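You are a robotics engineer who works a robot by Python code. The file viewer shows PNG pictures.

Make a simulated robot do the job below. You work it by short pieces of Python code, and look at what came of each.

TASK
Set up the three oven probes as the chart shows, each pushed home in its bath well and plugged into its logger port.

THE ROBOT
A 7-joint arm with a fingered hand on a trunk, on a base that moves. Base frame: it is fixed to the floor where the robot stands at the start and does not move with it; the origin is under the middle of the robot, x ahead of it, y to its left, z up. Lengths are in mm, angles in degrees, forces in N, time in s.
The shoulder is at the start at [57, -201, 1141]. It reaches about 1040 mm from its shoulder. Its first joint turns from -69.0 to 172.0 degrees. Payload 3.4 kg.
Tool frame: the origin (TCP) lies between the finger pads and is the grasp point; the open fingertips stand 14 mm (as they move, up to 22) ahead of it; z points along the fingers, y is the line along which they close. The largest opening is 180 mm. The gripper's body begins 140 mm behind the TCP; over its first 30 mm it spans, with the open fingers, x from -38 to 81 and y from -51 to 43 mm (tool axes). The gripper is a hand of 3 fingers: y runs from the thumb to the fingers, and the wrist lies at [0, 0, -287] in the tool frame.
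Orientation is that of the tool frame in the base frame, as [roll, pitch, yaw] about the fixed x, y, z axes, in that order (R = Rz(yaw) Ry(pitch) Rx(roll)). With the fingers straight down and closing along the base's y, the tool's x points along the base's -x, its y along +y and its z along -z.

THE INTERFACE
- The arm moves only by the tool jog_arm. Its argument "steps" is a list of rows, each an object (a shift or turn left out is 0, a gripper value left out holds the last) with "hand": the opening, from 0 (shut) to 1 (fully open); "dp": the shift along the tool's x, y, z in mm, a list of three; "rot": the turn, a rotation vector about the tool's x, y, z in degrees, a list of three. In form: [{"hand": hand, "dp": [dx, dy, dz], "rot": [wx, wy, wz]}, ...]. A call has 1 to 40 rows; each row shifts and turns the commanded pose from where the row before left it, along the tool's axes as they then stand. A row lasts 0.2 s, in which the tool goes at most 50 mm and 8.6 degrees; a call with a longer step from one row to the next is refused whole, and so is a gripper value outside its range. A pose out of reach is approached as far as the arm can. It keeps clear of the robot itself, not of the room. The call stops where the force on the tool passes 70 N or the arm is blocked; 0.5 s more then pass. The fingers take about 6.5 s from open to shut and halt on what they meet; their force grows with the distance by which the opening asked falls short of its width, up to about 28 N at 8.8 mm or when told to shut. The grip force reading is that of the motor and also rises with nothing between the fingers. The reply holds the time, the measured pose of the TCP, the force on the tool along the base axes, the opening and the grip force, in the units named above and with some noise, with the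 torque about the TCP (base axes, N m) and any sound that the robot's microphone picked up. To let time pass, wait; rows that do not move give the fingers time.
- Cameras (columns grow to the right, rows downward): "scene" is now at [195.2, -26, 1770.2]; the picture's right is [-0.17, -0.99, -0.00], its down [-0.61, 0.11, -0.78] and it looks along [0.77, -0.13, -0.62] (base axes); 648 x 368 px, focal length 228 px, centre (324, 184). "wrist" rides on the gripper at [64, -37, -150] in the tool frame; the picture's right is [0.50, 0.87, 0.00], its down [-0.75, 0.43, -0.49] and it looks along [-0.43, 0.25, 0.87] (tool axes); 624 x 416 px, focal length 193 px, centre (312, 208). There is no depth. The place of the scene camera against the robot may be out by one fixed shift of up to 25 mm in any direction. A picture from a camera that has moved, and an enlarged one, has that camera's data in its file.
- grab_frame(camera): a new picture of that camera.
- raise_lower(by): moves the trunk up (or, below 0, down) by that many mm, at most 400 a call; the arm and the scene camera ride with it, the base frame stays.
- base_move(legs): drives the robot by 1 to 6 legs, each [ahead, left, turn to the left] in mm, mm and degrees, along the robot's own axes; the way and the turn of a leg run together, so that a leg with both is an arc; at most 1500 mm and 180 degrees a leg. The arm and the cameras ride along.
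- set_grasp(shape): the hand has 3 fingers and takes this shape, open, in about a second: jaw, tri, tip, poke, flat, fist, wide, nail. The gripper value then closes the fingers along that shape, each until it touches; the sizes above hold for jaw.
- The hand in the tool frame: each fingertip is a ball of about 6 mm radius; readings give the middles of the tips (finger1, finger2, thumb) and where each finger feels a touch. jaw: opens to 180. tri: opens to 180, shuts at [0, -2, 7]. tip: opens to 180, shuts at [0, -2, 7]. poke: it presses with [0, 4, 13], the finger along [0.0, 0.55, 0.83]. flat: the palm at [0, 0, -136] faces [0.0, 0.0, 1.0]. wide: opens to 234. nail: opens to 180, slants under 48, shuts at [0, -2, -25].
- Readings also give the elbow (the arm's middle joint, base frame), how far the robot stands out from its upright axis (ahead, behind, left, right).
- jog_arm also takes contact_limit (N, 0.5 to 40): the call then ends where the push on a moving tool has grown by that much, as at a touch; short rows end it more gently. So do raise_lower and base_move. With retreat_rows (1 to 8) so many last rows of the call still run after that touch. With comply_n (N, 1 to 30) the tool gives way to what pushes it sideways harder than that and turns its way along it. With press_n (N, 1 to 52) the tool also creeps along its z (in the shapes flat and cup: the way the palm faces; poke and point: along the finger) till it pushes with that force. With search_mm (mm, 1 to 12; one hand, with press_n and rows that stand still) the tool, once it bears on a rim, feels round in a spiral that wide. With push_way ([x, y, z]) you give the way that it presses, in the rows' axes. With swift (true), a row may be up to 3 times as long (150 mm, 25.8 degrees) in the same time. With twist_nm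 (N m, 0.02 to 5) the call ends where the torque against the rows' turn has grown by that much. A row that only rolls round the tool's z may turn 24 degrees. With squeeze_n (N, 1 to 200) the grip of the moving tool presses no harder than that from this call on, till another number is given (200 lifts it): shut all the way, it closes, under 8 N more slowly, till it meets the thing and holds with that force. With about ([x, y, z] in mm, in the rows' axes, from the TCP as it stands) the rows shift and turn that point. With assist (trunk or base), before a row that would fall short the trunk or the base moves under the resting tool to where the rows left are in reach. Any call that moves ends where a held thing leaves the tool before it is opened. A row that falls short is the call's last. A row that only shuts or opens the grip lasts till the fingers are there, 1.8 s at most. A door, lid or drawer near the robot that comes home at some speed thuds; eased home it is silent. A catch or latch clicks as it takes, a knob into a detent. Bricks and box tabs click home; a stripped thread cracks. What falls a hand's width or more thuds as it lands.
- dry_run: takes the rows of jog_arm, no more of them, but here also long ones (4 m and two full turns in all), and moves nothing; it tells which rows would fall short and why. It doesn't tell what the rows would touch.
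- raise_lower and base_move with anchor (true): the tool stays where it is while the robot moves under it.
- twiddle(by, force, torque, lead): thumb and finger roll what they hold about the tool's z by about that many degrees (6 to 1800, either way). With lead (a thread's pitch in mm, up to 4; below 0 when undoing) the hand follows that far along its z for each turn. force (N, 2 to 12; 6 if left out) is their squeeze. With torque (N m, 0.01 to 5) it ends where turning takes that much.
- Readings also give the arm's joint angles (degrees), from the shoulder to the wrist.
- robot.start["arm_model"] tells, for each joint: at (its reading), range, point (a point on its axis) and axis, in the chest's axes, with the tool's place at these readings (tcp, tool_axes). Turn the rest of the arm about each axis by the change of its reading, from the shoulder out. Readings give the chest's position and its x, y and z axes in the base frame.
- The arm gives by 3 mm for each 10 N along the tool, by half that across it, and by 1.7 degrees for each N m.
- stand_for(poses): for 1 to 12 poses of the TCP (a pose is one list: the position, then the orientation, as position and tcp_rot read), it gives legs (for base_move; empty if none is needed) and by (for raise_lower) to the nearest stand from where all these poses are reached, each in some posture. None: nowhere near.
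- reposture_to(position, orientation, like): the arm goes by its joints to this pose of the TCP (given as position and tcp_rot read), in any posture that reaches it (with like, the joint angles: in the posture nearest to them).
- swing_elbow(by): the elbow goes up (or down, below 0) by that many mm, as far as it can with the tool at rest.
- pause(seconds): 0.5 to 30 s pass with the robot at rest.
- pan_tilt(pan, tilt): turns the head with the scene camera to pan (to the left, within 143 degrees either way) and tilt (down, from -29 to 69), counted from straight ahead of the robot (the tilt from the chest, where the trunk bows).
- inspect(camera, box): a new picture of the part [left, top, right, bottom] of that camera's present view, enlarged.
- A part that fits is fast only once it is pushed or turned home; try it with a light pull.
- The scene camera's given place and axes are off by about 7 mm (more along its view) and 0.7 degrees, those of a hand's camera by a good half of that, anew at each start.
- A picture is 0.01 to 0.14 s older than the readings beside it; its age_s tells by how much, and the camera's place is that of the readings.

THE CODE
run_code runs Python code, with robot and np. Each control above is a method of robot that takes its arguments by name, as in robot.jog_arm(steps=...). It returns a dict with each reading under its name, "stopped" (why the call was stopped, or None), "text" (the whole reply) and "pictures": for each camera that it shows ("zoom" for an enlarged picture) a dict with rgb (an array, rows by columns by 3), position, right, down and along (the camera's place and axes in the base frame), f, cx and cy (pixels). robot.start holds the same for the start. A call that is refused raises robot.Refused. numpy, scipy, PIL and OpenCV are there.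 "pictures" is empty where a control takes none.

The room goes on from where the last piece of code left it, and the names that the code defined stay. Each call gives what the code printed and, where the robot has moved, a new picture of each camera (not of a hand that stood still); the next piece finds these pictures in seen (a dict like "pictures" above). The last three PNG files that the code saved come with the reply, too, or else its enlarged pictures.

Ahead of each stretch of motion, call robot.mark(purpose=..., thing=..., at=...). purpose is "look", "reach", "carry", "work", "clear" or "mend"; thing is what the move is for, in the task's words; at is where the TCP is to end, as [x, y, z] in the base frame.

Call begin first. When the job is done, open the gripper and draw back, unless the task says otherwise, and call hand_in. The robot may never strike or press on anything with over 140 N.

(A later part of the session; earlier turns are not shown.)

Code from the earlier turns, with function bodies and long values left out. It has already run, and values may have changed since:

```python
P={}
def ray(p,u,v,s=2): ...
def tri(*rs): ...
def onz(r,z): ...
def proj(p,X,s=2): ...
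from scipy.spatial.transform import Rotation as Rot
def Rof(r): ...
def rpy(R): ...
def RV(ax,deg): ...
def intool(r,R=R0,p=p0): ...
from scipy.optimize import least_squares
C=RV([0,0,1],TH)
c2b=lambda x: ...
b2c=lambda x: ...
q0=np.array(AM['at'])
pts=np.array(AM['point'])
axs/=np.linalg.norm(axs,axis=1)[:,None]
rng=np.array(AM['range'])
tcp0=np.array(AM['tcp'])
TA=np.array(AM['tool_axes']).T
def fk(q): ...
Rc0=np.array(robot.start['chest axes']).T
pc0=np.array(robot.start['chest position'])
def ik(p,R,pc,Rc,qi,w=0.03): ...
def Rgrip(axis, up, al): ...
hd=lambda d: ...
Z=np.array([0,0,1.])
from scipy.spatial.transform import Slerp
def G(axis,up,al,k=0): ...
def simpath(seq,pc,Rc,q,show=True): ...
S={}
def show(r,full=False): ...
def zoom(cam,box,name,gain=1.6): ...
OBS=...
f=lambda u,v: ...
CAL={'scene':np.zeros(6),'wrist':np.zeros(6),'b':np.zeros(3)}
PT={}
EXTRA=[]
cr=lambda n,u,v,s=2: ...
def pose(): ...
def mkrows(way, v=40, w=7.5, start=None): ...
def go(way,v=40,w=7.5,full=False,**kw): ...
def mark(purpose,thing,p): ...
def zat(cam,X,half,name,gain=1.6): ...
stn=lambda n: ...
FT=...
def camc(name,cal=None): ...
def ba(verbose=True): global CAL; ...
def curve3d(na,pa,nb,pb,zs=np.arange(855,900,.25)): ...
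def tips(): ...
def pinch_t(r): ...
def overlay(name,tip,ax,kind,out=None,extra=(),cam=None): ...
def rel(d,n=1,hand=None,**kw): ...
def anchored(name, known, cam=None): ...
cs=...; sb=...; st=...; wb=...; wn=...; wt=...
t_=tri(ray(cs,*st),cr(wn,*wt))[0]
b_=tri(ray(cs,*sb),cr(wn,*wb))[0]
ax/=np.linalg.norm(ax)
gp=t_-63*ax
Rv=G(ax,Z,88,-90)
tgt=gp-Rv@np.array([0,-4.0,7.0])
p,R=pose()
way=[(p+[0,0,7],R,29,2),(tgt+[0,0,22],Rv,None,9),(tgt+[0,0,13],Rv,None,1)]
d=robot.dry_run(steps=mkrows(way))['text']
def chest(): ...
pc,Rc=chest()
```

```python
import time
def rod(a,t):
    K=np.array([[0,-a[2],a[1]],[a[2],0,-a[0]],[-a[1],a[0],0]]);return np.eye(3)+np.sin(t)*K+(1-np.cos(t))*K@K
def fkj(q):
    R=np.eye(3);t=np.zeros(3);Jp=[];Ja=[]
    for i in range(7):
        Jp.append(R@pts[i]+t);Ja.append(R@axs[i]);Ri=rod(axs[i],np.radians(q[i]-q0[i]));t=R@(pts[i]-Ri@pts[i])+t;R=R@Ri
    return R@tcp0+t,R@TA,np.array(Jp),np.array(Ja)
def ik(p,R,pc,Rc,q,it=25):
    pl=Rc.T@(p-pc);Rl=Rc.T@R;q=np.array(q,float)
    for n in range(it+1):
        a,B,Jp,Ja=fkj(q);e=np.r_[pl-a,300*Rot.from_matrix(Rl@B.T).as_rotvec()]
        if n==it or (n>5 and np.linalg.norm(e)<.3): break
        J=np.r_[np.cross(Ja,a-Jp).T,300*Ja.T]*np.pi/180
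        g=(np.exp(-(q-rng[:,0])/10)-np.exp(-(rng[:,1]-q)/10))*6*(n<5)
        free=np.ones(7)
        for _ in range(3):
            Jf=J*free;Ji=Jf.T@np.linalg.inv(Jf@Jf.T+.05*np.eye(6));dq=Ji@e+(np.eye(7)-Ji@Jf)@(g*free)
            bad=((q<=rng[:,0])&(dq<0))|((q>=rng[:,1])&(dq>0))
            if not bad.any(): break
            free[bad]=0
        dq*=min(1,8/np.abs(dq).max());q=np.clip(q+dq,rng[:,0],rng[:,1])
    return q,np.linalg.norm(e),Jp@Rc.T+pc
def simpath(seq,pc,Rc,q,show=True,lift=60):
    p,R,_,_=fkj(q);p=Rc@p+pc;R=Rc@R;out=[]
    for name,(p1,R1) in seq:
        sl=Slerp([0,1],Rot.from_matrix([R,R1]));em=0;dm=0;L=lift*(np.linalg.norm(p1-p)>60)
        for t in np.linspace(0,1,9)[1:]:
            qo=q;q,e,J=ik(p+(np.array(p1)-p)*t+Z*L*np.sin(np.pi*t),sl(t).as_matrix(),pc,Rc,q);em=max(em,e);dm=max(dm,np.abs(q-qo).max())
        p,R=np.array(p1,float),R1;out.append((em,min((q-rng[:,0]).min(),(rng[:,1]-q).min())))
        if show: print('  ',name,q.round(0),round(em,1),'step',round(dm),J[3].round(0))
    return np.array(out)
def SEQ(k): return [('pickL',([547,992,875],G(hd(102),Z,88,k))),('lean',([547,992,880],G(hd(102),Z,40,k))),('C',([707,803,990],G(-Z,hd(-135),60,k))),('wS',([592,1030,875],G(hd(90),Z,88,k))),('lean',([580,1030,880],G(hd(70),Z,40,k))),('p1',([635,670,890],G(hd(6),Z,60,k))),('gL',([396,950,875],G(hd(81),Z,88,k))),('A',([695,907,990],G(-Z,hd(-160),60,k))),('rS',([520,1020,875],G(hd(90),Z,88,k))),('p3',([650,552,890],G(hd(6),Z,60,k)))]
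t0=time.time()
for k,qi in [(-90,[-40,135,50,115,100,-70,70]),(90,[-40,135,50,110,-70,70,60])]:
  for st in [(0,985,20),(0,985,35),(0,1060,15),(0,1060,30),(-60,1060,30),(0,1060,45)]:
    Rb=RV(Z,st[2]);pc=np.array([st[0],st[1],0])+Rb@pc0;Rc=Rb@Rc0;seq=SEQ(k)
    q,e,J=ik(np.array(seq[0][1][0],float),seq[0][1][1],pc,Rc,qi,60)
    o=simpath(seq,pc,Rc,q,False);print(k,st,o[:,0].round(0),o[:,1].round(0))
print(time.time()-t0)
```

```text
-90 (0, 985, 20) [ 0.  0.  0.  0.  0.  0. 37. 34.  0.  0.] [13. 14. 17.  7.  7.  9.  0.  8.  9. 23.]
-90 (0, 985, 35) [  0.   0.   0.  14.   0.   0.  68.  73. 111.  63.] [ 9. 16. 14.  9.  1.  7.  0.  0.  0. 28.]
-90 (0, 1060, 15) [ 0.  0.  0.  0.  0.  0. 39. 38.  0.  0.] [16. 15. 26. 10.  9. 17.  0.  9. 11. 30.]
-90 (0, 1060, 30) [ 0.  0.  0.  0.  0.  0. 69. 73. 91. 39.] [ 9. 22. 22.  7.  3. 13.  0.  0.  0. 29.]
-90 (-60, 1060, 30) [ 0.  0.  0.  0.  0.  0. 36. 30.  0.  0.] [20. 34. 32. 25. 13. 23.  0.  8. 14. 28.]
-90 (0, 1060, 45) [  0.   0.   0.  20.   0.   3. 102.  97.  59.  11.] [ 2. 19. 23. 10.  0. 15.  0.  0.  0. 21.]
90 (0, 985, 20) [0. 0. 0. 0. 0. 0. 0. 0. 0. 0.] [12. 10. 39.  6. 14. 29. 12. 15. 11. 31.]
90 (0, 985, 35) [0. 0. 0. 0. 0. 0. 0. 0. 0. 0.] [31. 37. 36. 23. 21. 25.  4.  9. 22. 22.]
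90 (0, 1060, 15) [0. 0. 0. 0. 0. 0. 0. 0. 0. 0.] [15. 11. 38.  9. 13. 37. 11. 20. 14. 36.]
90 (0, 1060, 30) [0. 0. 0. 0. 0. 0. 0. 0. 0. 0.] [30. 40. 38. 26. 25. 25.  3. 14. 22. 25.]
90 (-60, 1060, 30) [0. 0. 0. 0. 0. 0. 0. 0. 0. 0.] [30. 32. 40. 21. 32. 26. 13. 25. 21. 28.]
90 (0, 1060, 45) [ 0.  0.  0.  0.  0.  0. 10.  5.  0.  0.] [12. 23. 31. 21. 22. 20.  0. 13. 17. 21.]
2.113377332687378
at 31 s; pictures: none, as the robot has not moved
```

```python
print('wall',onz(cr('s1',254,325,1),0),onz(cr('s1',256,360,1),0),onz(cr('w1',390,163,1),0),onz(cr('w1',470,72,1),0))
p,R=pose()
mark('mend','white probe',tgt)
r=go([(p+[0,0,6],R,29,2),(p+[-5,0,40],G(ax,Z,40,-100),None,3)],squeeze_n=200);print(tips())
r=show(robot.base_move(legs=[[-30,7,28]],anchor=True),True);print(b2c(r['robot x, y, heading'][:2]+[0]))
```

```text
wall [ 379.9 1390.     0. ] [ 193.4 1389.4    0. ] [ 381.1 1381.4    0. ] [-216.5 1417.3    0. ]
t 33.3 stop None | pos(c) [537.1 988.8 915.9] F(c) [-0.4  0.2 -0.6] w 30.4 gf 0.0 q [-48. 146.  24. 105.  11.  42. 142.]
[[ 539.6 1008.1  926.9]
 [ 550.4  986.3  899. ]
 [ 515.5  987.3  909.2]]
clock: 37.8
position: [1122.5, -14.5, 916.7]
tcp_rot: [168.7, -48.6, 55.1]
contact_force: [0.0, -1.2, -0.2]
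torque: [0.01, -0.01, -0.01]
grip_width: 30.4
grip_force: 0.0
shape: jaw
fingertips: [[18.9, 9.9, 6.7], [-18.2, 9.5, 7.0], [0.6, -21.6, 6.7]]
joint angles: [-10.2, 117.4, -18.2, 113.0, -2.4, 41.7, 147.8]
elbow: [663.5, -48.1, 1292.5]
trunk travel left (down, up): [-250.0, 293.0]
robot x, y, heading: [853.3, 484.4, -34.0]
stands out: [528.0, 282.0, 269.0, 632.0]
chest position: [884.3, 454.7, 1143.3]
chest axes: [[0.8246, -0.5515, -0.1261], [0.5566, 0.8308, 0.0057], [0.1016, -0.0749, 0.992]]
head pan, tilt: [-13.9, 54.9]
[-30.5 980.7   0. ]
at 38 s; pictures: scene, wrist
```

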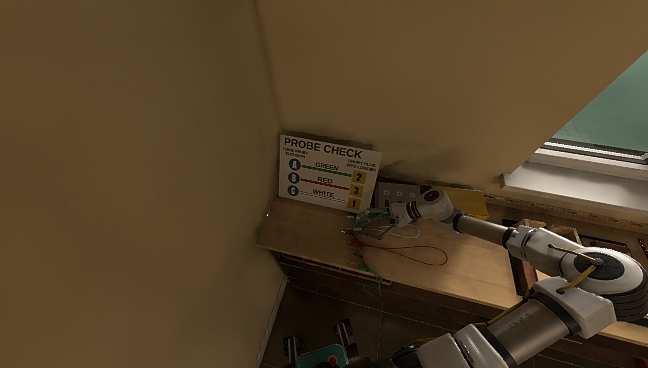

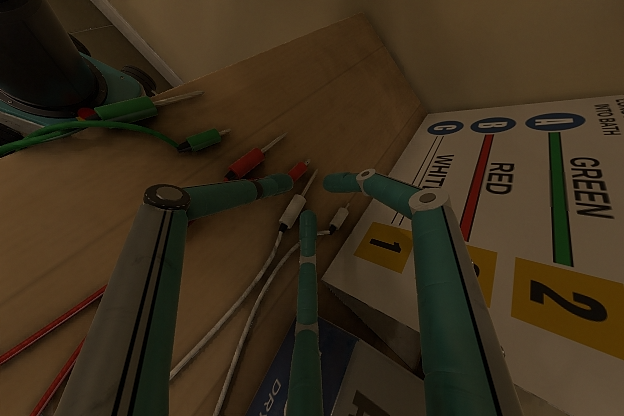

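```python
zoom('wrist',[170,75,370,260],'w11a',1.8)
Rv=G(ax,Z,88,90);tgt=gp-Rv@np.array([0,-4.0,7.0]);p,R=pose()
way=[(p+(tgt+[0,0,30]-p)*t,G(ax,Z,40+48*t,-100+190*t),None) for t in(.25,.5,.75,1)]
d=robot.dry_run(steps=mkrows(way,w=8.4))['text'];print(d)
if 'every row' in d:
    r=go(way,w=8.4,full=True);print(tips())
    zat('scene',gp+[30,-60,0],70,'s12a');zat('wrist',gp+[0,20,0],130,'w12a');
```

```text
would fall short: row 7, 8, 9, 10, 11, 12, 13, 14, 15, 16, 17, 18 (row 7: joint 2, 7 at its end (1 is at the shoulder); short by 1.0 mm and 6.0 degrees; another posture of the arm reaches the last pose; with assist the robot looks for a place from which the rows are in reach)
fingertips at the last pose, as now bent (base frame): [[1111.0, -22.0, 894.0], [1138.0, 1.0, 896.0], [1145.0, -34.0, 895.0]]
at 38 s; pictures: scene, wrist, w11a.png
```

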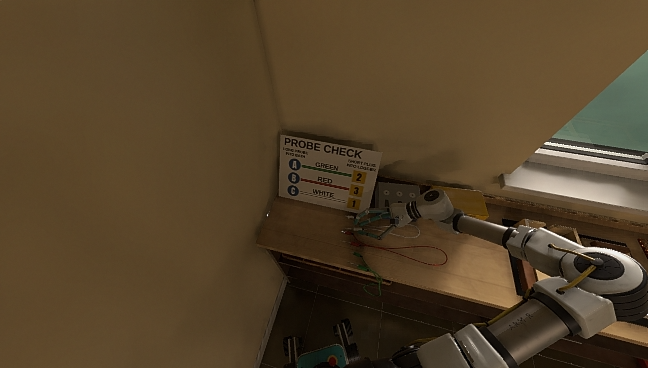

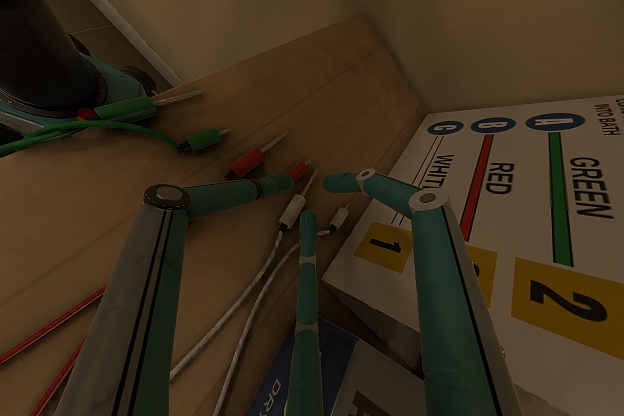

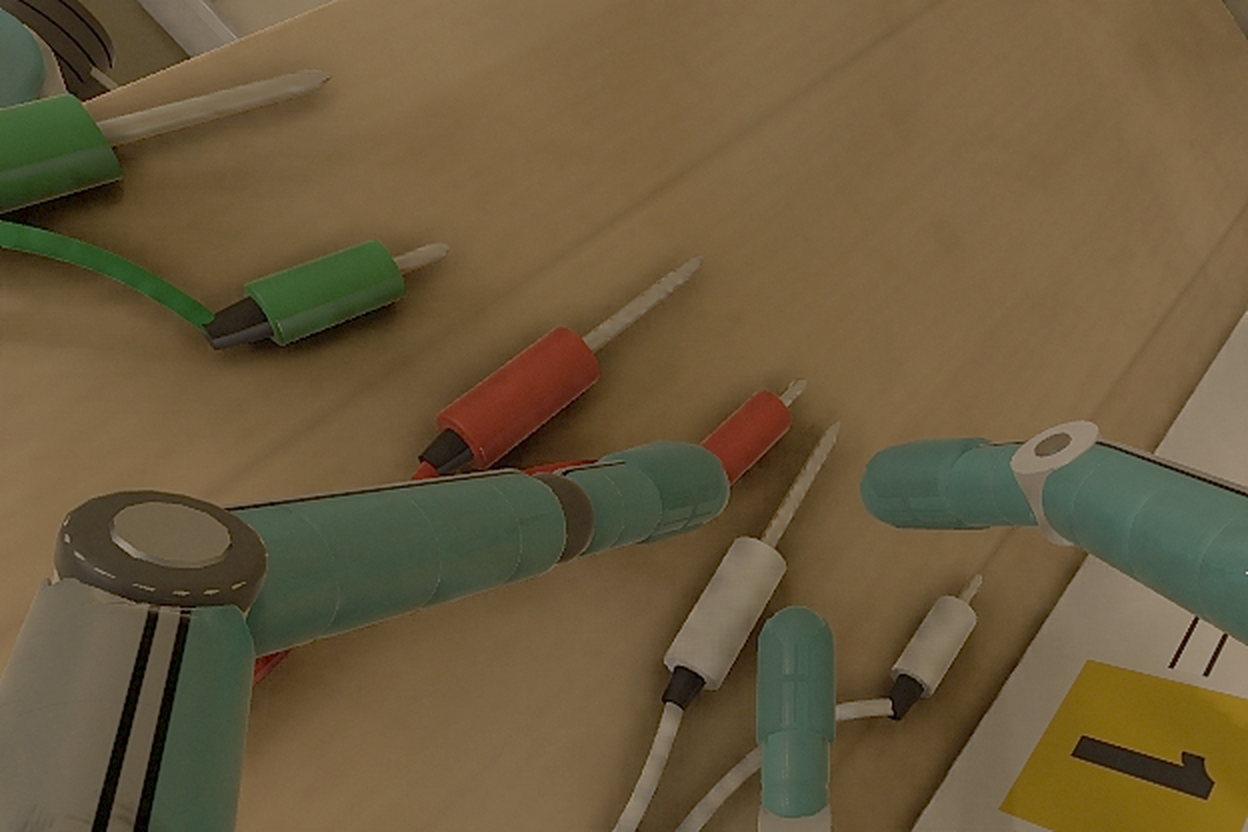

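```python
way=[(p+(tgt+[0,0,30]-p)*t,G(ax,Z,40+48*t,-100-170*t),None) for t in(.25,.5,.75,1)]
d=robot.dry_run(steps=mkrows(way,w=8.4))['text'];print(d)
if 'every row' in d:
    r=go(way,w=8.4,full=True);print(tips())
    zat('scene',gp+[30,-60,0],70,'s12a');zat('wrist',gp+[0,20,0],130,'w12a');
```

```text
every row is in reach
fingertips at the last pose, as now bent (base frame): [[1111.0, -22.0, 894.0], [1138.0, 1.0, 896.0], [1145.0, -34.0, 895.0]]
clock: 43.2
position: [1129.6, -16.9, 901.9]
tcp_rot: [-179.9, 2.2, -139.7]
contact_force: [0.6, -0.3, -0.3]
torque: [0.01, -0.01, -0.03]
grip_width: 30.4
grip_force: 0.0
shape: jaw
fingertips: [[18.9, 9.9, 6.7], [-18.2, 9.5, 7.0], [0.6, -21.6, 6.7]]
joint angles: [-28.9, 135.7, 20.6, 106.5, -56.8, 58.3, 45.6]
elbow: [803.7, -38.1, 1351.1]
joints allow a turn about the tool's z of: [130.0, -220.0]
trunk travel left (down, up): [-250.0, 293.0]
robot x, y, heading: [853.3, 484.4, -34.0]
stands out: [595.0, 281.0, 269.0, 554.0]
chest position: [885.9, 456.9, 1143.8]
chest axes: [[0.8244, -0.5518, -0.1262], [0.5568, 0.8307, 0.0047], [0.1023, -0.0741, 0.992]]
head pan, tilt: [-13.9, 54.9]
[[ 536.2  971.   894.5]
 [ 528.5 1007.3  895.6]
 [ 563.   995.7  895.2]]
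at 43 s; pictures: scene, wrist, s12a.png, w12a.png
```

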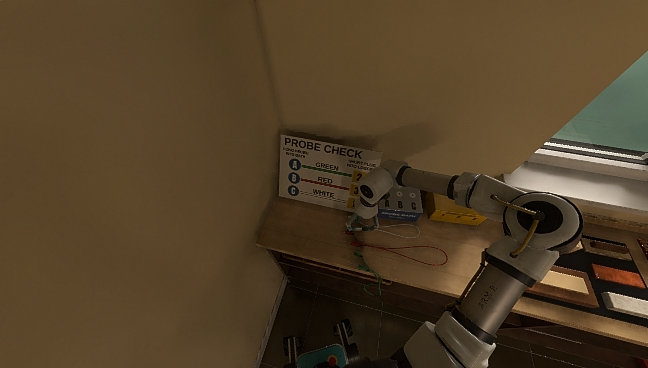

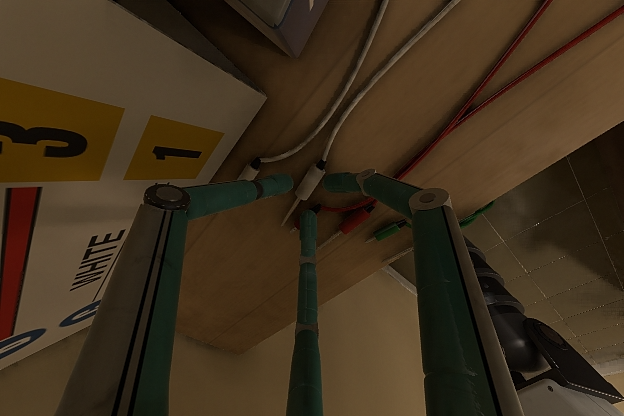

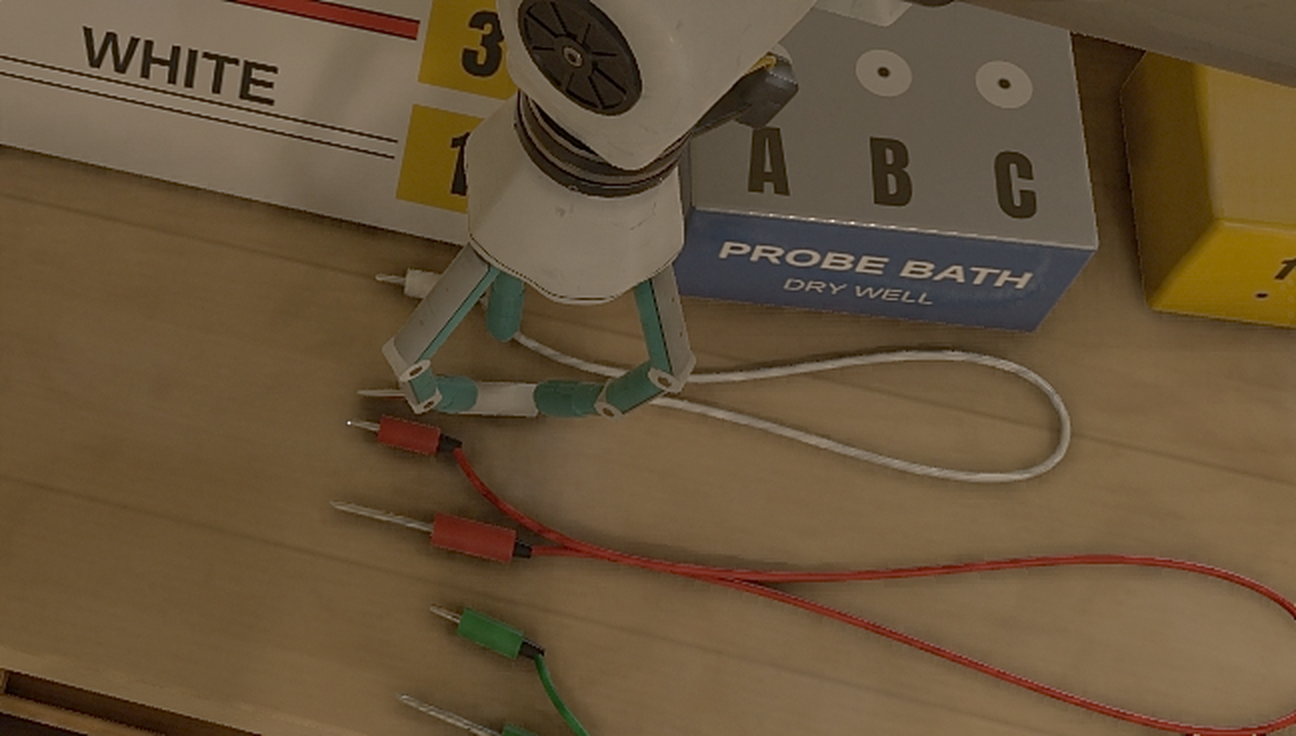

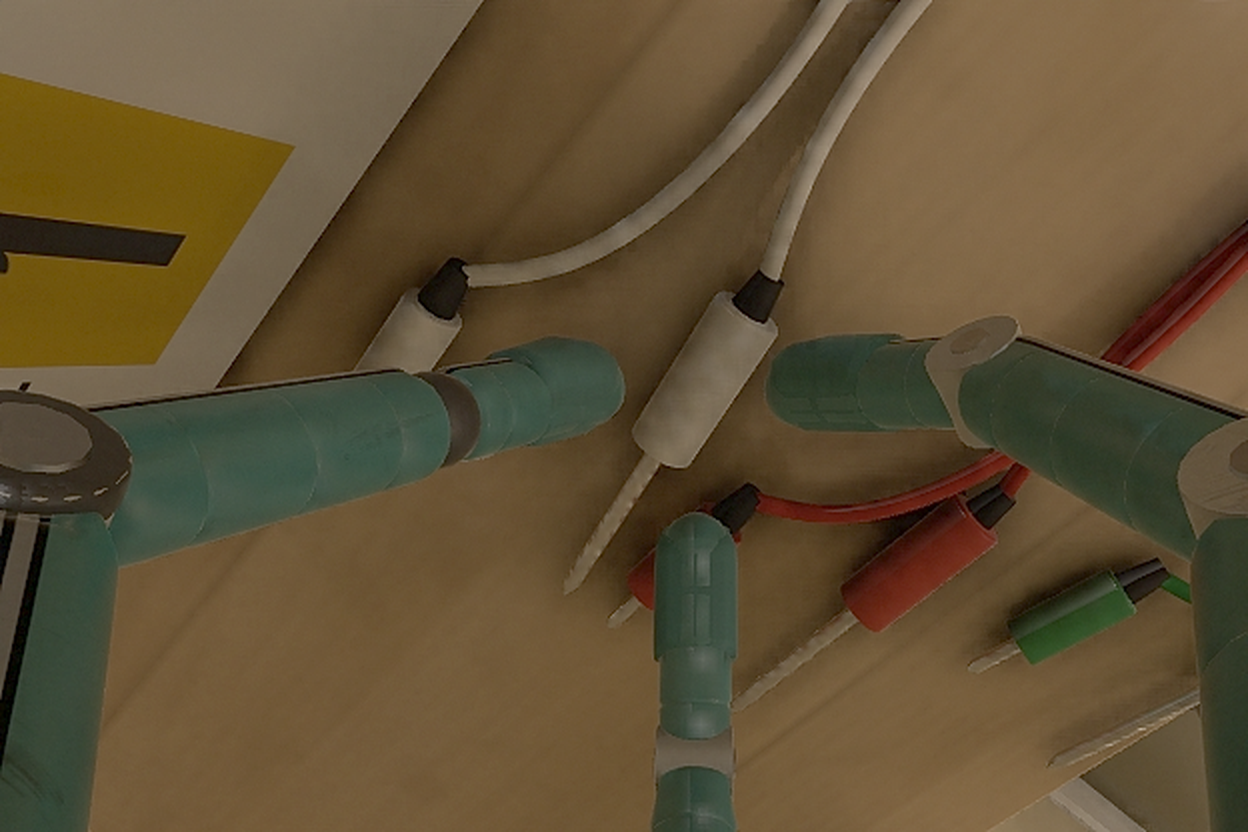

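```python
def camc(name,cal=None):
    cal=cal or CAL
    p=P[name] if isinstance(name,str) else name
    cam=p.get('cam') or ('scene' if name[0]=='s' else 'wrist')
    if 'M' not in p:
        M=np.c_[p['right'],p['down'],p['along']];U,_,V=np.linalg.svd(M);p['M']=U@V
    M=p['M'];c=cal[cam];n=99
    if isinstance(name,str): c=c+cal.get(stn(name),0);n=int(stn(name)[1:])
    o=np.array(p['position'])+M@c[:3];M=M@Rot.from_rotvec(np.radians(c[3:6])).as_matrix()
    if n<11:
        b=cal['b'][:3] if n==0 else cal['b'][3:];cen=np.zeros(3) if n==0 else np.array([870,462,0])
        B=rod(Z,np.radians(b[2]));o=B@(o-cen)+cen+[b[0],b[1],0];M=B@M
    o=C.T@o;M=C.T@M
    return dict(position=o,right=M[:,0],down=M[:,1],along=M[:,2],f=p['f'],cx=p['cx'],cy=p['cy'])
CAL['b']=np.r_[CAL['b'][:3],0,0,0]
def projn(c,X):
    d=X-c['position'];w=d@c['along'];return np.c_[c['cx']+c['f']*(d@c['right'])/w,c['cy']+c['f']*(d@c['down'])/w]*2,w
def ba(verbose=1):
    global CAL
    keys=sorted({k for o in OBS.values() for k in o if len({stn(n) for n,oo in OBS.items() if k in oo})>1});ix={k:i for i,k in enumerate(keys)}
    sts=sorted({stn(n) for n in OBS})
    X0=np.array([PT[k] if k in PT else tri(*[ray(camc(n,CAL),*o[k]) for n,o in OBS.items() if k in o])[0] for k in keys])
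    ob={n:([ix[k] for k in o if k in ix],np.array([o[k] for k in o if k in ix],float),np.array([.3*('_' in k) for k in o if k in ix])) for n,o in OBS.items()}
    m=18+6*len(sts)
    def un(x): return {'scene':x[:6],'wrist':x[6:12],'b':x[12:18],**dict(zip(sts,x[18:m].reshape(-1,6)))},dict(zip(keys,x[m:].reshape(-1,3)))
    def f(x,rep=False):
        cal,X=un(x);res=[];XA=x[m:].reshape(-1,3)
        for n,(ii,uv,sg) in ob.items():
            c=camc(n,cal);pr,w=projn(c,XA[ii]);ee=(pr-uv)/2/c['f']*w[:,None];res+=list((ee/(0.15+w*0.0004+sg)[:,None]).ravel())
            if rep: print(n,np.linalg.norm(ee,axis=1))
        for n,ft,o in FT:
            c=camc(P[n],cal);e=[]
            for i,uv in o.items():
                x_=C.T@(P[n]['tcp']+P[n]['R']@ft[i]);w=(x_-c['position'])@c['along'];ee=(proj(c,x_)-uv)/2/c['f']*w;res+=list(ee/(0.6 if n[0]=='w' else 2.5));e.append(ee)
            if rep: print('tips',n,np.array(e).ravel())
        res+=list(cal['scene']/[12,12,14,.7,.7,.7])+list(cal['wrist']/[4,4,6,.4,.4,.4])+list(cal['b']/[8,8,.4,4,4,.4])
        for s_ in sts: res+=list(cal[s_]/[.5,.5,.5,.1,.1,.1])
        res+=[(X['A'][2]-X['C'][2])/.2,(X['A'][2]-X['B'][2])/.2,(X['1'][2]-X['3'][2])/.2,(X['1'][2]-X['2'][2])/.2]
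        for a in 'rg':
            for e in('L_t','S_t','L_b','S_b'): res.append((X[a+e][2]-X['w'+e][2])/.7)
        for g in EXTRA: res+=list(g(cal,X))
        return np.array(res)
    s=least_squares(f,np.concatenate([CAL['scene'],CAL['wrist'],CAL['b']]+[CAL.get(s_,np.zeros(6)) for s_ in sts]+[X0.ravel()]),max_nfev=8)
    CAL,X=un(s.x);PT.update(X)
    if verbose:
        f(s.x,True)
        for k,v in CAL.items(): print(k,np.round(v,2).tolist())
        for k in keys: print(k,X[k])
OBS['w11a']={'gL_t':(331,77),'gS_t':(449,249),'gS_b':(212,333),'rL_t':(702,258),'rS_t':(803,379),'q1':(1087,660),'q4':(999,808),'wL2_t':(838,422),'wL2_b':(675,704)}
OBS['w12a']={'gL_t':(1049,765),'gS_t':(968,670),'gS_b':(1163,570),'rL_t':(733,709),'rL_b':(1007,494),'rS_t':(609,628),'rS_b':(752,492),'q4':(295,147),'q1':(156,365),'wL2_t':(565,595),'wL2_b':(770,277)}
OBS['s12a']={'B':(884,72.5),'C':(1004,84),'1':(1262,295.5),'a1':(748,190),'a2':(789,194),'q1':(396,199),'q2':(413,104),'q5':(417,82),'wL2_t':(356,392),'rS_t':(346,423),'rL_t':(330,504),'rL_b':(531,551),'gS_t':(429,607),'gS_b':(543,654),'gL_t':(396,695),'rS_b':(461,445)}
OBS['w4a']={'wL_t':(912,39),'wL_b':(462,620)}
ba()
```

```text
s1plugs [0.3 1.3 0.3 0.1 0.1 1.  0.4 0.4 0.6 0.4 0.8 0.6]
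w1plugs [0.3 0.8 0.4 0.7 0.4 0.5 0.3 0.6 0.5 0.5 0.4 0.4]
w1box [0.2 0.2 0.1 0.1 0.1 0.1]
w0box [0.4 0.2 0.1 0.2 0.3 0.4]
s0box [0.7 0.6 0.3 0.8 0.4 1. ]
s1box [0.5 0.4 0.4 0.3]
s0plugs [1.5 1.  1.3]
w0plugs [0.3 0.6 1.2]
w2c [0.2 0.2 0.7 0.4 0.4 0.6 0.4]
w2b [0.4 0.1 0.2]
w2d [0.2 0.1 0.  0.1 0.1 0.1 0.1 0.1 0.1 0.1 0. ]
s2a [0.5 0.2 0.7 0.2 0.5 0.3 0.4 0.3 0.4 0.2 0.4 0.4 0.3 0.6 0.6]
s2b [0.3 0.4 0.5 0.4 0.3 0.6 0.4 0.2]
w11a [0.1 0.5 0.3 0.4 0.2 0.2 0.  0.2 0.1]
w12a [0.4 0.1 0.5 0.9 0.1 0.1 0.3 0.1 0.2 0.2 0.1]
s12a [0.2 0.3 0.4 0.  0.7 0.4 0.1 0.1 0.2 0.6 0.2 0.5 0.3 0.9 0.5 1.1]
w4a [0.2 0.6]
tips w2b [ 0.1  1.1 -0.9  0.9 -0.4  2.1]
tips s2a [-0.3 -4.  -1.  -5.3]
scene [15.7, -10.09, 6.5, -0.51, -0.27, 0.71]
wrist [3.04, -0.24, 9.34, 0.34, 0.08, 0.28]
b [-5.93, 4.05, 0.04, 0.0, -1.15, 0.03]
s0 [0.2, 0.44, -0.61, -0.33, 0.07, 0.06]
s1 [-0.11, -0.13, 0.49, 0.11, -0.06, 0.01]
s12 [0.03, 0.22, -0.34, -0.14, 0.07, -0.04]
s2 [-0.05, -0.18, 0.39, 0.11, -0.06, -0.05]
w0 [-0.3, 0.67, 0.22, -0.06, -0.08, -0.02]
w1 [-0.12, -0.87, -0.5, 0.18, 0.0, 0.03]
w11 [0.76, -1.0, -0.18, 0.16, 0.12, -0.03]
w12 [0.14, -1.21, -0.05, 0.13, 0.0, 0.09]
w2 [0.26, -0.0, 0.27, -0.1, 0.04, -0.03]
w4 [0.11, -0.36, 0.09, 0.03, 0.01, 0.01]
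1 [660.4 674.1 890.6]
2 [666.3 614.6 890.6]
3 [672.2 555.  890.6]
A [693.7 906.1 946.1]
B [700.  854.2 946.1]
C [706.4 802.7 946.1]
a1 [626.9 906.5 945.8]
a2 [628.4 889.  946.1]
a3 [659.7 907.4 945.6]
a4 [660.2 896.1 946.5]
gL_b [391.6 926.  868.4]
gL_t [ 405.2 1011.2  868.3]
gS_b [435.8 955.5 867.2]
gS_t [ 444.6 1004.7  867.2]
q1 [ 623.1 1053.7  881. ]
q2 [ 648.4 1053.6  924.5]
q3 [ 648.2 1001.5  924.8]
q4 [ 623.3 1002.1  880.2]
q5 [ 654.4 1053.7  934. ]
q6 [ 654.3 1001.5  934. ]
rL_b [477.5 967.  868.4]
rL_t [ 478.  1053.3  868.3]
rS_b [ 517.  1004.   866.8]
rS_t [ 516.6 1054.1  867.2]
wL2_b [547.7 967.2 868.7]
wL2_t [ 530.7 1052.7  868.3]
wL_b [553.3 967.3 868.3]
wL_t [ 551.  1054.   868.3]
wS_b [ 591.8 1006.1  867. ]
wS_t [ 589.9 1055.6  867.2]
at 43 s; pictures: none, as the robot has not moved
```

```python
ax=PT['wL2_t']-PT['wL2_b'];ax[2]=0;ax/=np.linalg.norm(ax);nn=np.cross(ax,Z);gp=PT['wL2_t']-62.5*ax
Rv=G(ax,Z,89,90);t1=gp+4.8*nn;t1[2]=882;t2=gp+9.5*nn;t2[2]=877
mark('reach','white probe',t2)
r=go([(t1+[0,0,8],Rv,29),(t1,Rv,None),(t2,Rv,None,2)]);print(t2,tips())
r=rel([0,0,-6],5,contact_limit=2.5,full=True);print(tips())
zat('scene',gp,50,'s13a');zat('wrist',pose()[0],70,'w13a');
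```

```text
t 44.7 stop None | pos(c) [552.2 993.2 884.5] F(c) [-4.6 -1.9 17.3] w 32.5 gf 0.1 q [-34. 136.  24. 104. -60.  60.  48.]
[552.2 993.3 877. ] [[ 543.8  972.9  877.4]
 [ 536.8 1008.4  877.4]
 [ 573.4  997.1  877.7]]
clock: 45.6
position: [1137.0, -24.9, 886.5]
tcp_rot: [179.6, 0.8, -140.5]
contact_force: [-0.7, 0.2, 5.4]
torque: [0.03, -0.01, -0.02]
grip_width: 28.2
grip_force: 0.0
shape: jaw
fingertips: [[19.0, 6.5, 7.4], [-18.5, 6.9, 8.0], [0.6, -21.6, 6.7]]
touch: [[17.5, 7.2, 12.6], [-16.9, 6.9, 13.5], -]
joint angles: [-33.4, 135.4, 24.1, 103.9, -59.3, 60.1, 47.7]
elbow: [812.6, -46.5, 1338.2]
joints allow a turn about the tool's z of: [130.0, -220.0]
trunk travel left (down, up): [-249.0, 293.0]
robot x, y, heading: [853.2, 484.3, -34.0]
stands out: [609.0, 281.0, 269.0, 553.0]
chest position: [885.7, 456.6, 1143.0]
chest axes: [[0.8243, -0.5517, -0.1271], [0.5567, 0.8307, 0.0042], [0.1033, -0.0742, 0.9919]]
head pan, tilt: [-13.9, 54.9]
stopped in row 2: the force on the tool changed by as much as was asked; the commanded pose now lies on the row's line, as far along as the tool got
[[ 549.7  974.3  878.9]
 [ 541.7 1011.   878.8]
 [ 573.5  998.   879.6]]
at 46 s; pictures: scene, wrist, s13a.png, w13a.png
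```

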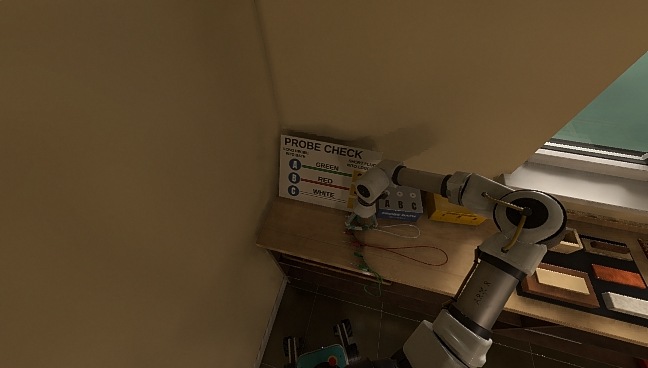

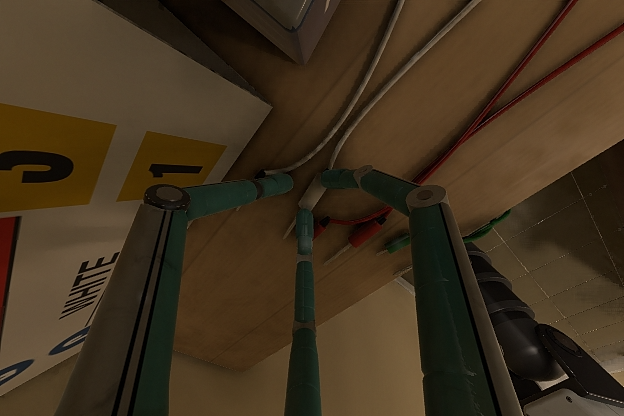

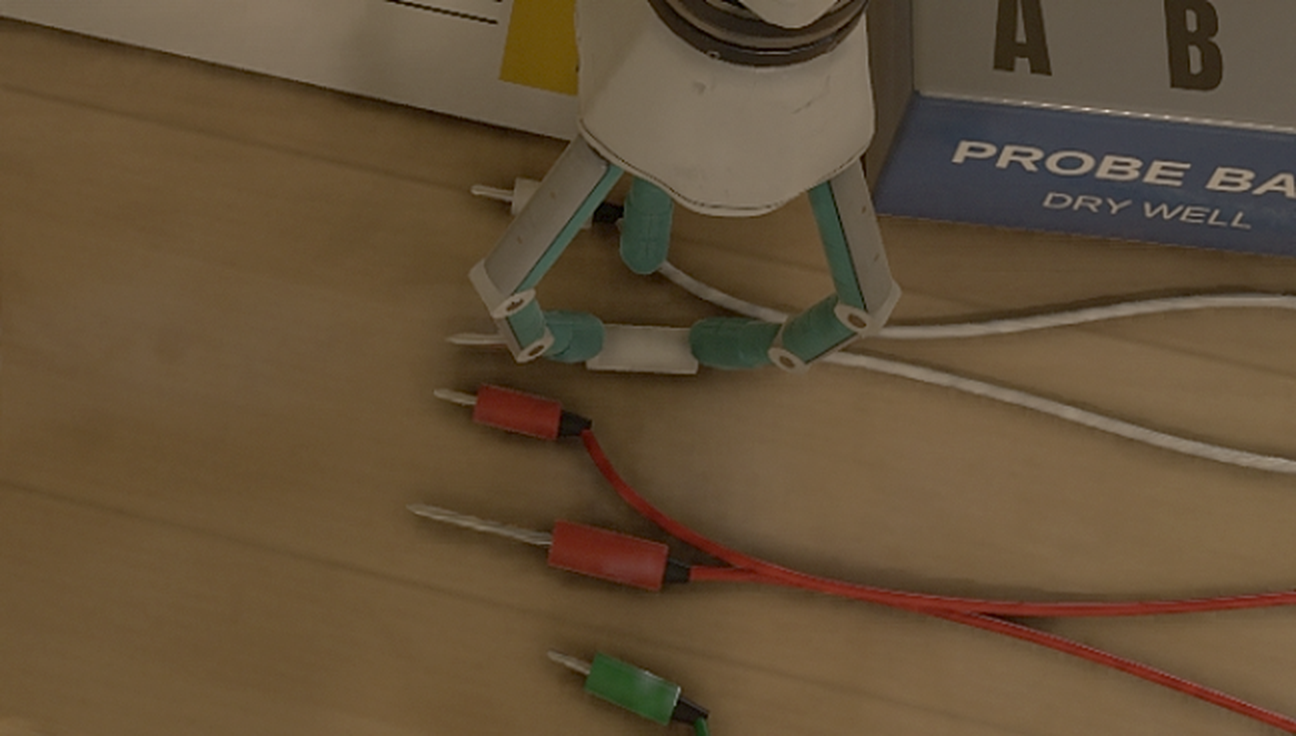

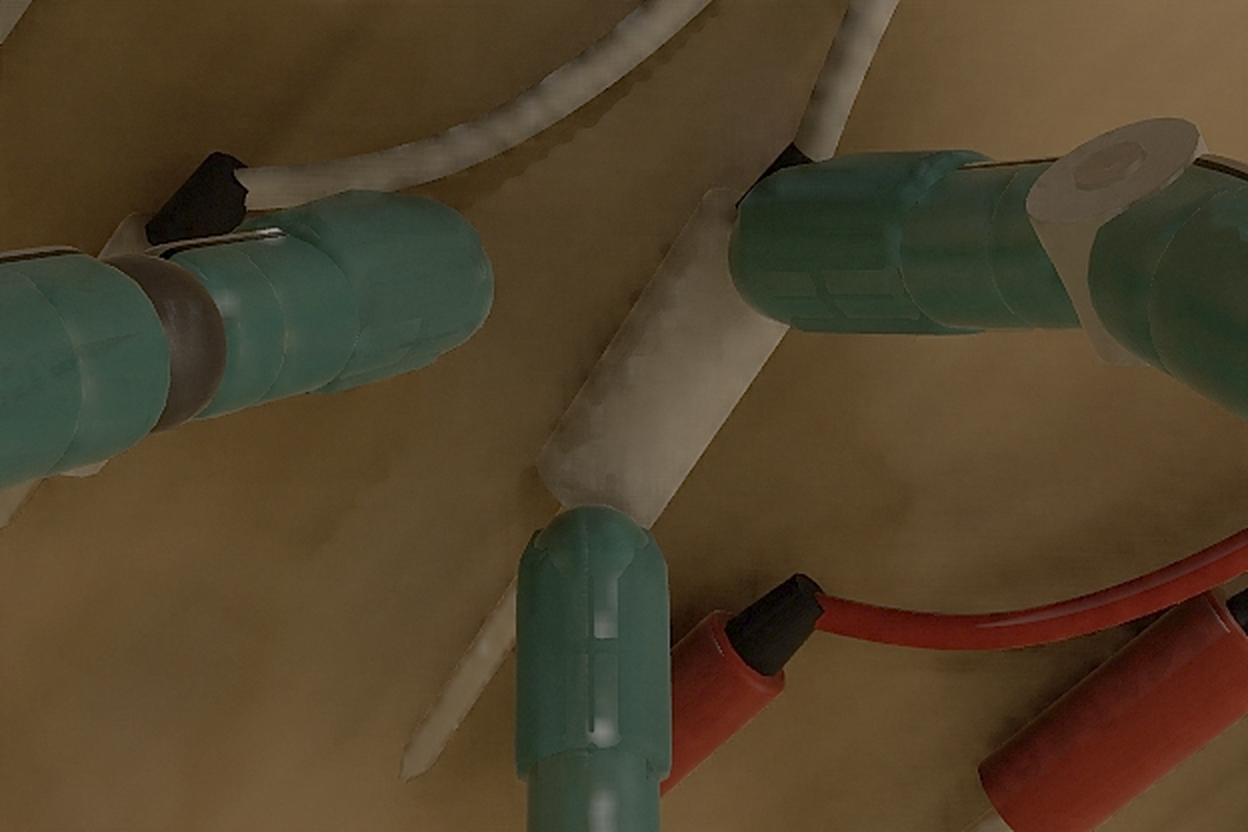

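```python
t_=onz(cr('w13a',403,780),866.5);b_=onz(cr('w13a',812,150),866.5);print(t_,b_)
ax=t_-b_;ax/=np.linalg.norm(ax);nn=np.cross(ax,Z);gp=t_-62.5*ax;t1=gp+5*nn;t1[2]=889
mark('mend','white probe',t1-[0,0,15])
p,R=pose();print(t1)
r=go([(p+[0,0,7],R,None),(t1+[0,0,2],R,None,2),(t1+[0,0,2],R,None)]);print(tips())
p,R=pose();d=t1-p;d[2]=-3
r=rel(d,1);print(tips())
r=rel([0,0,872-pose()[0][2]],7,contact_limit=2.5,full=True);print(tips())
zat('scene',gp,50,'s14a');zat('wrist',pose()[0],70,'w14a');
```

```text
[ 534.  1055.7  866.5] [550.9 968.7 866.5]
[550.8 995.3 889. ]
t 46.6 stop None | pos(c) [551.7 993.9 888.7] F(c) [-0.1 -0.8  0.5] w 29.2 gf 0.1 q [-33. 136.  24. 104. -59.  60.  48.]
[[ 544.8  973.8  880.7]
 [ 537.6 1009.1  880.7]
 [ 572.9  997.7  881.9]]
t 47.5 stop None | pos(c) [551.8 995.4 886.7] F(c) [-0.6 -1.4  3.2] w 31.1 gf 0.1 q [-33. 136.  24. 104. -59.  60.  48.]
[[ 544.1  974.5  879.8]
 [ 537.8 1010.6  878.7]
 [ 573.1  999.2  879.8]]
clock: 48.5
position: [1137.5, -22.5, 888.3]
tcp_rot: [179.5, 0.5, -140.7]
contact_force: [-2.1, -0.5, 3.6]
torque: [-0.02, 0.15, -0.01]
grip_width: 30.6
grip_force: 0.1
shape: jaw
fingertips: [[19.4, 9.9, 7.7], [-17.7, 10.8, 6.5], [0.6, -21.6, 6.7]]
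touch: [[16.5, 11.3, 13.9], -, -]
joint angles: [-33.2, 136.0, 24.0, 104.1, -59.0, 60.0, 48.1]
elbow: [819.6, -46.7, 1338.5]
joints allow a turn about the tool's z of: [130.0, -220.0]
trunk travel left (down, up): [-249.0, 293.0]
robot x, y, heading: [853.2, 484.4, -34.0]
stands out: [609.0, 281.0, 269.0, 551.0]
chest position: [885.4, 456.0, 1143.3]
chest axes: [[0.8243, -0.5517, -0.1273], [0.5567, 0.8307, 0.0047], [0.1031, -0.0748, 0.9919]]
head pan, tilt: [-13.9, 54.9]
stopped in row 3: the force on the tool changed by as much as was asked; the commanded pose now lies on the row's line, as far along as the tool got
[[ 544.5  974.8  880.5]
 [ 536.2 1011.   882. ]
 [ 571.6  999.5  881.4]]
at 48 s; pictures: scene, wrist, s14a.png, w14a.png
```

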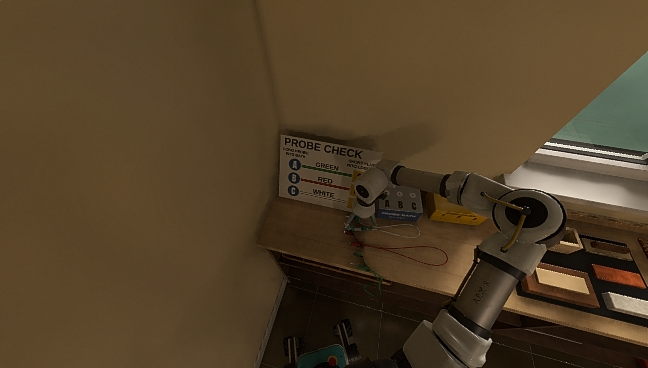

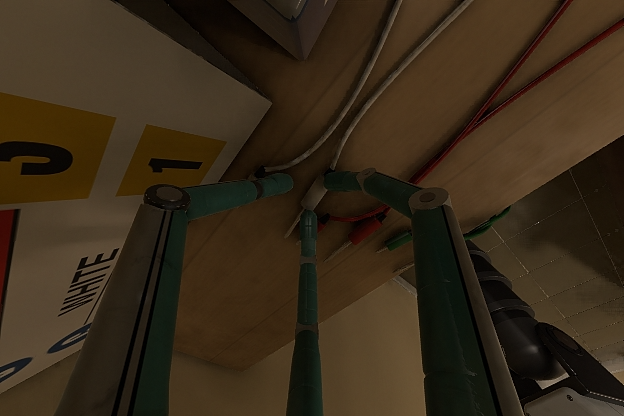

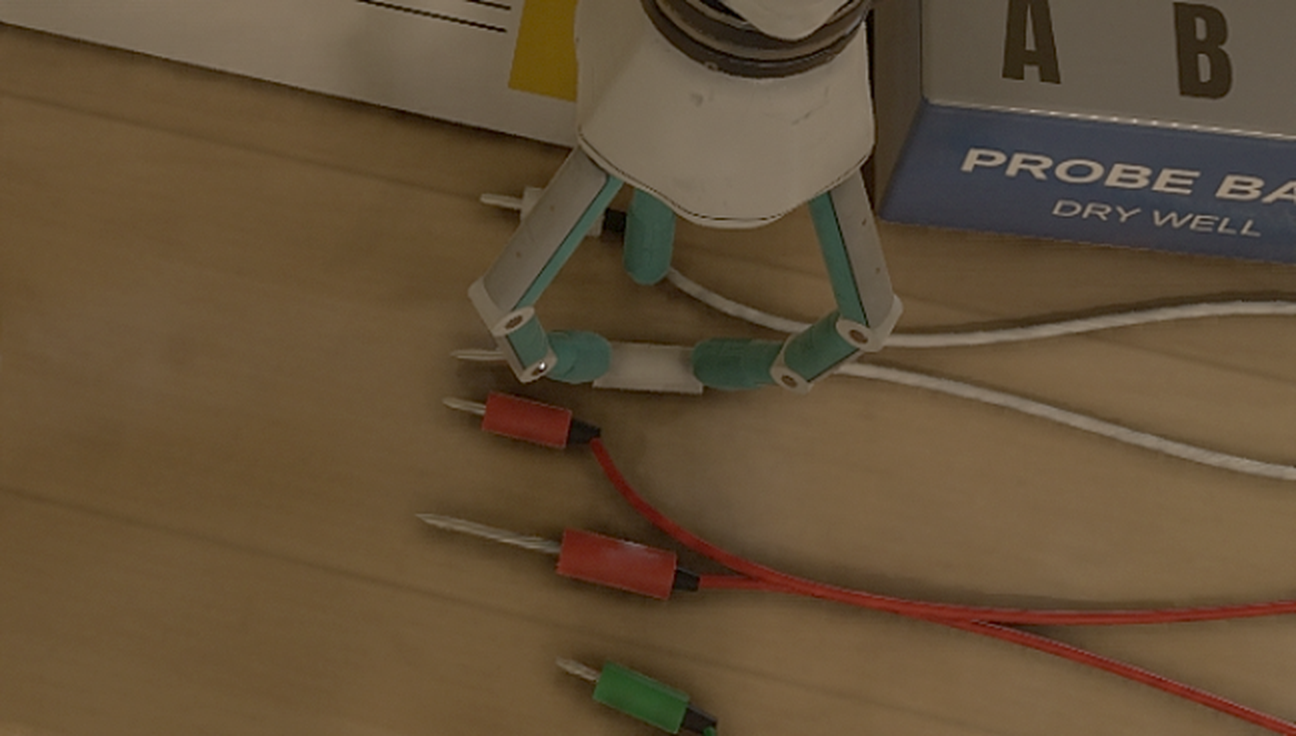

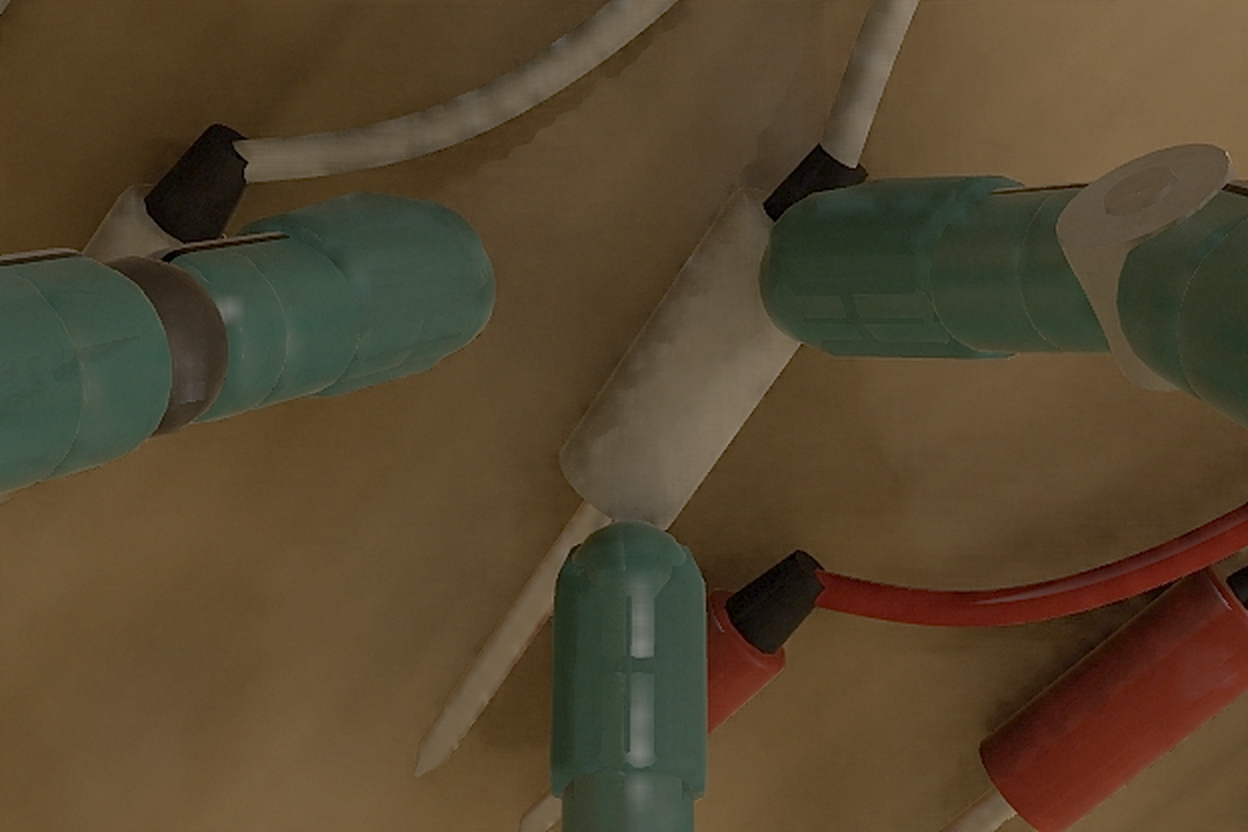

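```python
t_=onz(cr('w14a',417,776),867);b_=onz(cr('w14a',843,158),867);print(t_,b_)
ax=t_-b_;ax/=np.linalg.norm(ax);nn=np.cross(ax,Z);gp=b_+25*ax;t1=gp-4.6*nn-0.5*ax;t1[2]=889
Rv=G(ax,Z,89,90);p,R=pose();print(gp,t1)
r=go([(p+[0,0,3],R,26),(t1+[0,0,2],Rv,None,2),(t1+[0,0,2],Rv,None)]);
rp=lambda:np.array([[(t-gp)@ax,(t-gp)@nn,t[2]] for t in tips()])
print(rp())
p,R=pose();d=t1-p;d[2]=0;print(d)
if np.linalg.norm(d)<2.5:
    r=rel(d*.7+[0,0,871-p[2]],9,contact_limit=2.5,full=True);print(rp())
zat('scene',gp,50,'s15a');zat('wrist',pose()[0],70,'w15a');
```

```text
[ 530.8 1056.4  867. ] [545.9 969.  867. ]
[541.6 993.6 867. ] [537.2 992.3 889. ]
t 49.8 stop None | pos(c) [537.2 993.5 888.3] F(c) [ 0.7 -0.6  0.7] w 25.8 gf 0.2 q [-31. 135.  23. 108. -60.  58.  52.]
[[-15.9 -14.2 880.7]
 [ 18.1 -13.1 881.5]
 [  0.7  15.5 881.7]]
[-0.  -1.2  0. ]
clock: 52.3
position: [1130.0, -12.6, 873.9]
tcp_rot: [-179.7, 1.2, -142.6]
contact_force: [-1.1, 0.0, 2.6]
torque: [-0.06, 0.04, -0.01]
grip_width: 25.9
grip_force: 0.0
shape: jaw
fingertips: [[17.0, 9.3, 6.9], [-17.2, 8.8, 7.1], [0.0, -19.8, 6.7]]
touch: [[17.6, 7.9, 14.0], -, -]
joint angles: [-32.6, 135.5, 22.5, 107.4, -60.8, 56.8, 52.3]
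elbow: [813.4, -47.9, 1339.2]
joints allow a turn about the tool's z of: [130.0, -230.0]
trunk travel left (down, up): [-249.0, 293.0]
robot x, y, heading: [853.3, 484.4, -34.0]
stands out: [596.0, 281.0, 269.0, 554.0]
chest position: [885.7, 454.9, 1141.8]
chest axes: [[0.8242, -0.5517, -0.1276], [0.5567, 0.8307, 0.0047], [0.1034, -0.0749, 0.9918]]
head pan, tilt: [-13.9, 54.9]
stopped in row 9: the force on the tool changed by as much as was asked; the commanded pose now lies on the row's line, as far along as the tool got
[[-16.1 -12.7 866.6]
 [ 18.  -12.1 867.1]
 [  0.7  16.5 867.3]]
at 52 s; pictures: scene, wrist, s15a.png, w15a.png
```

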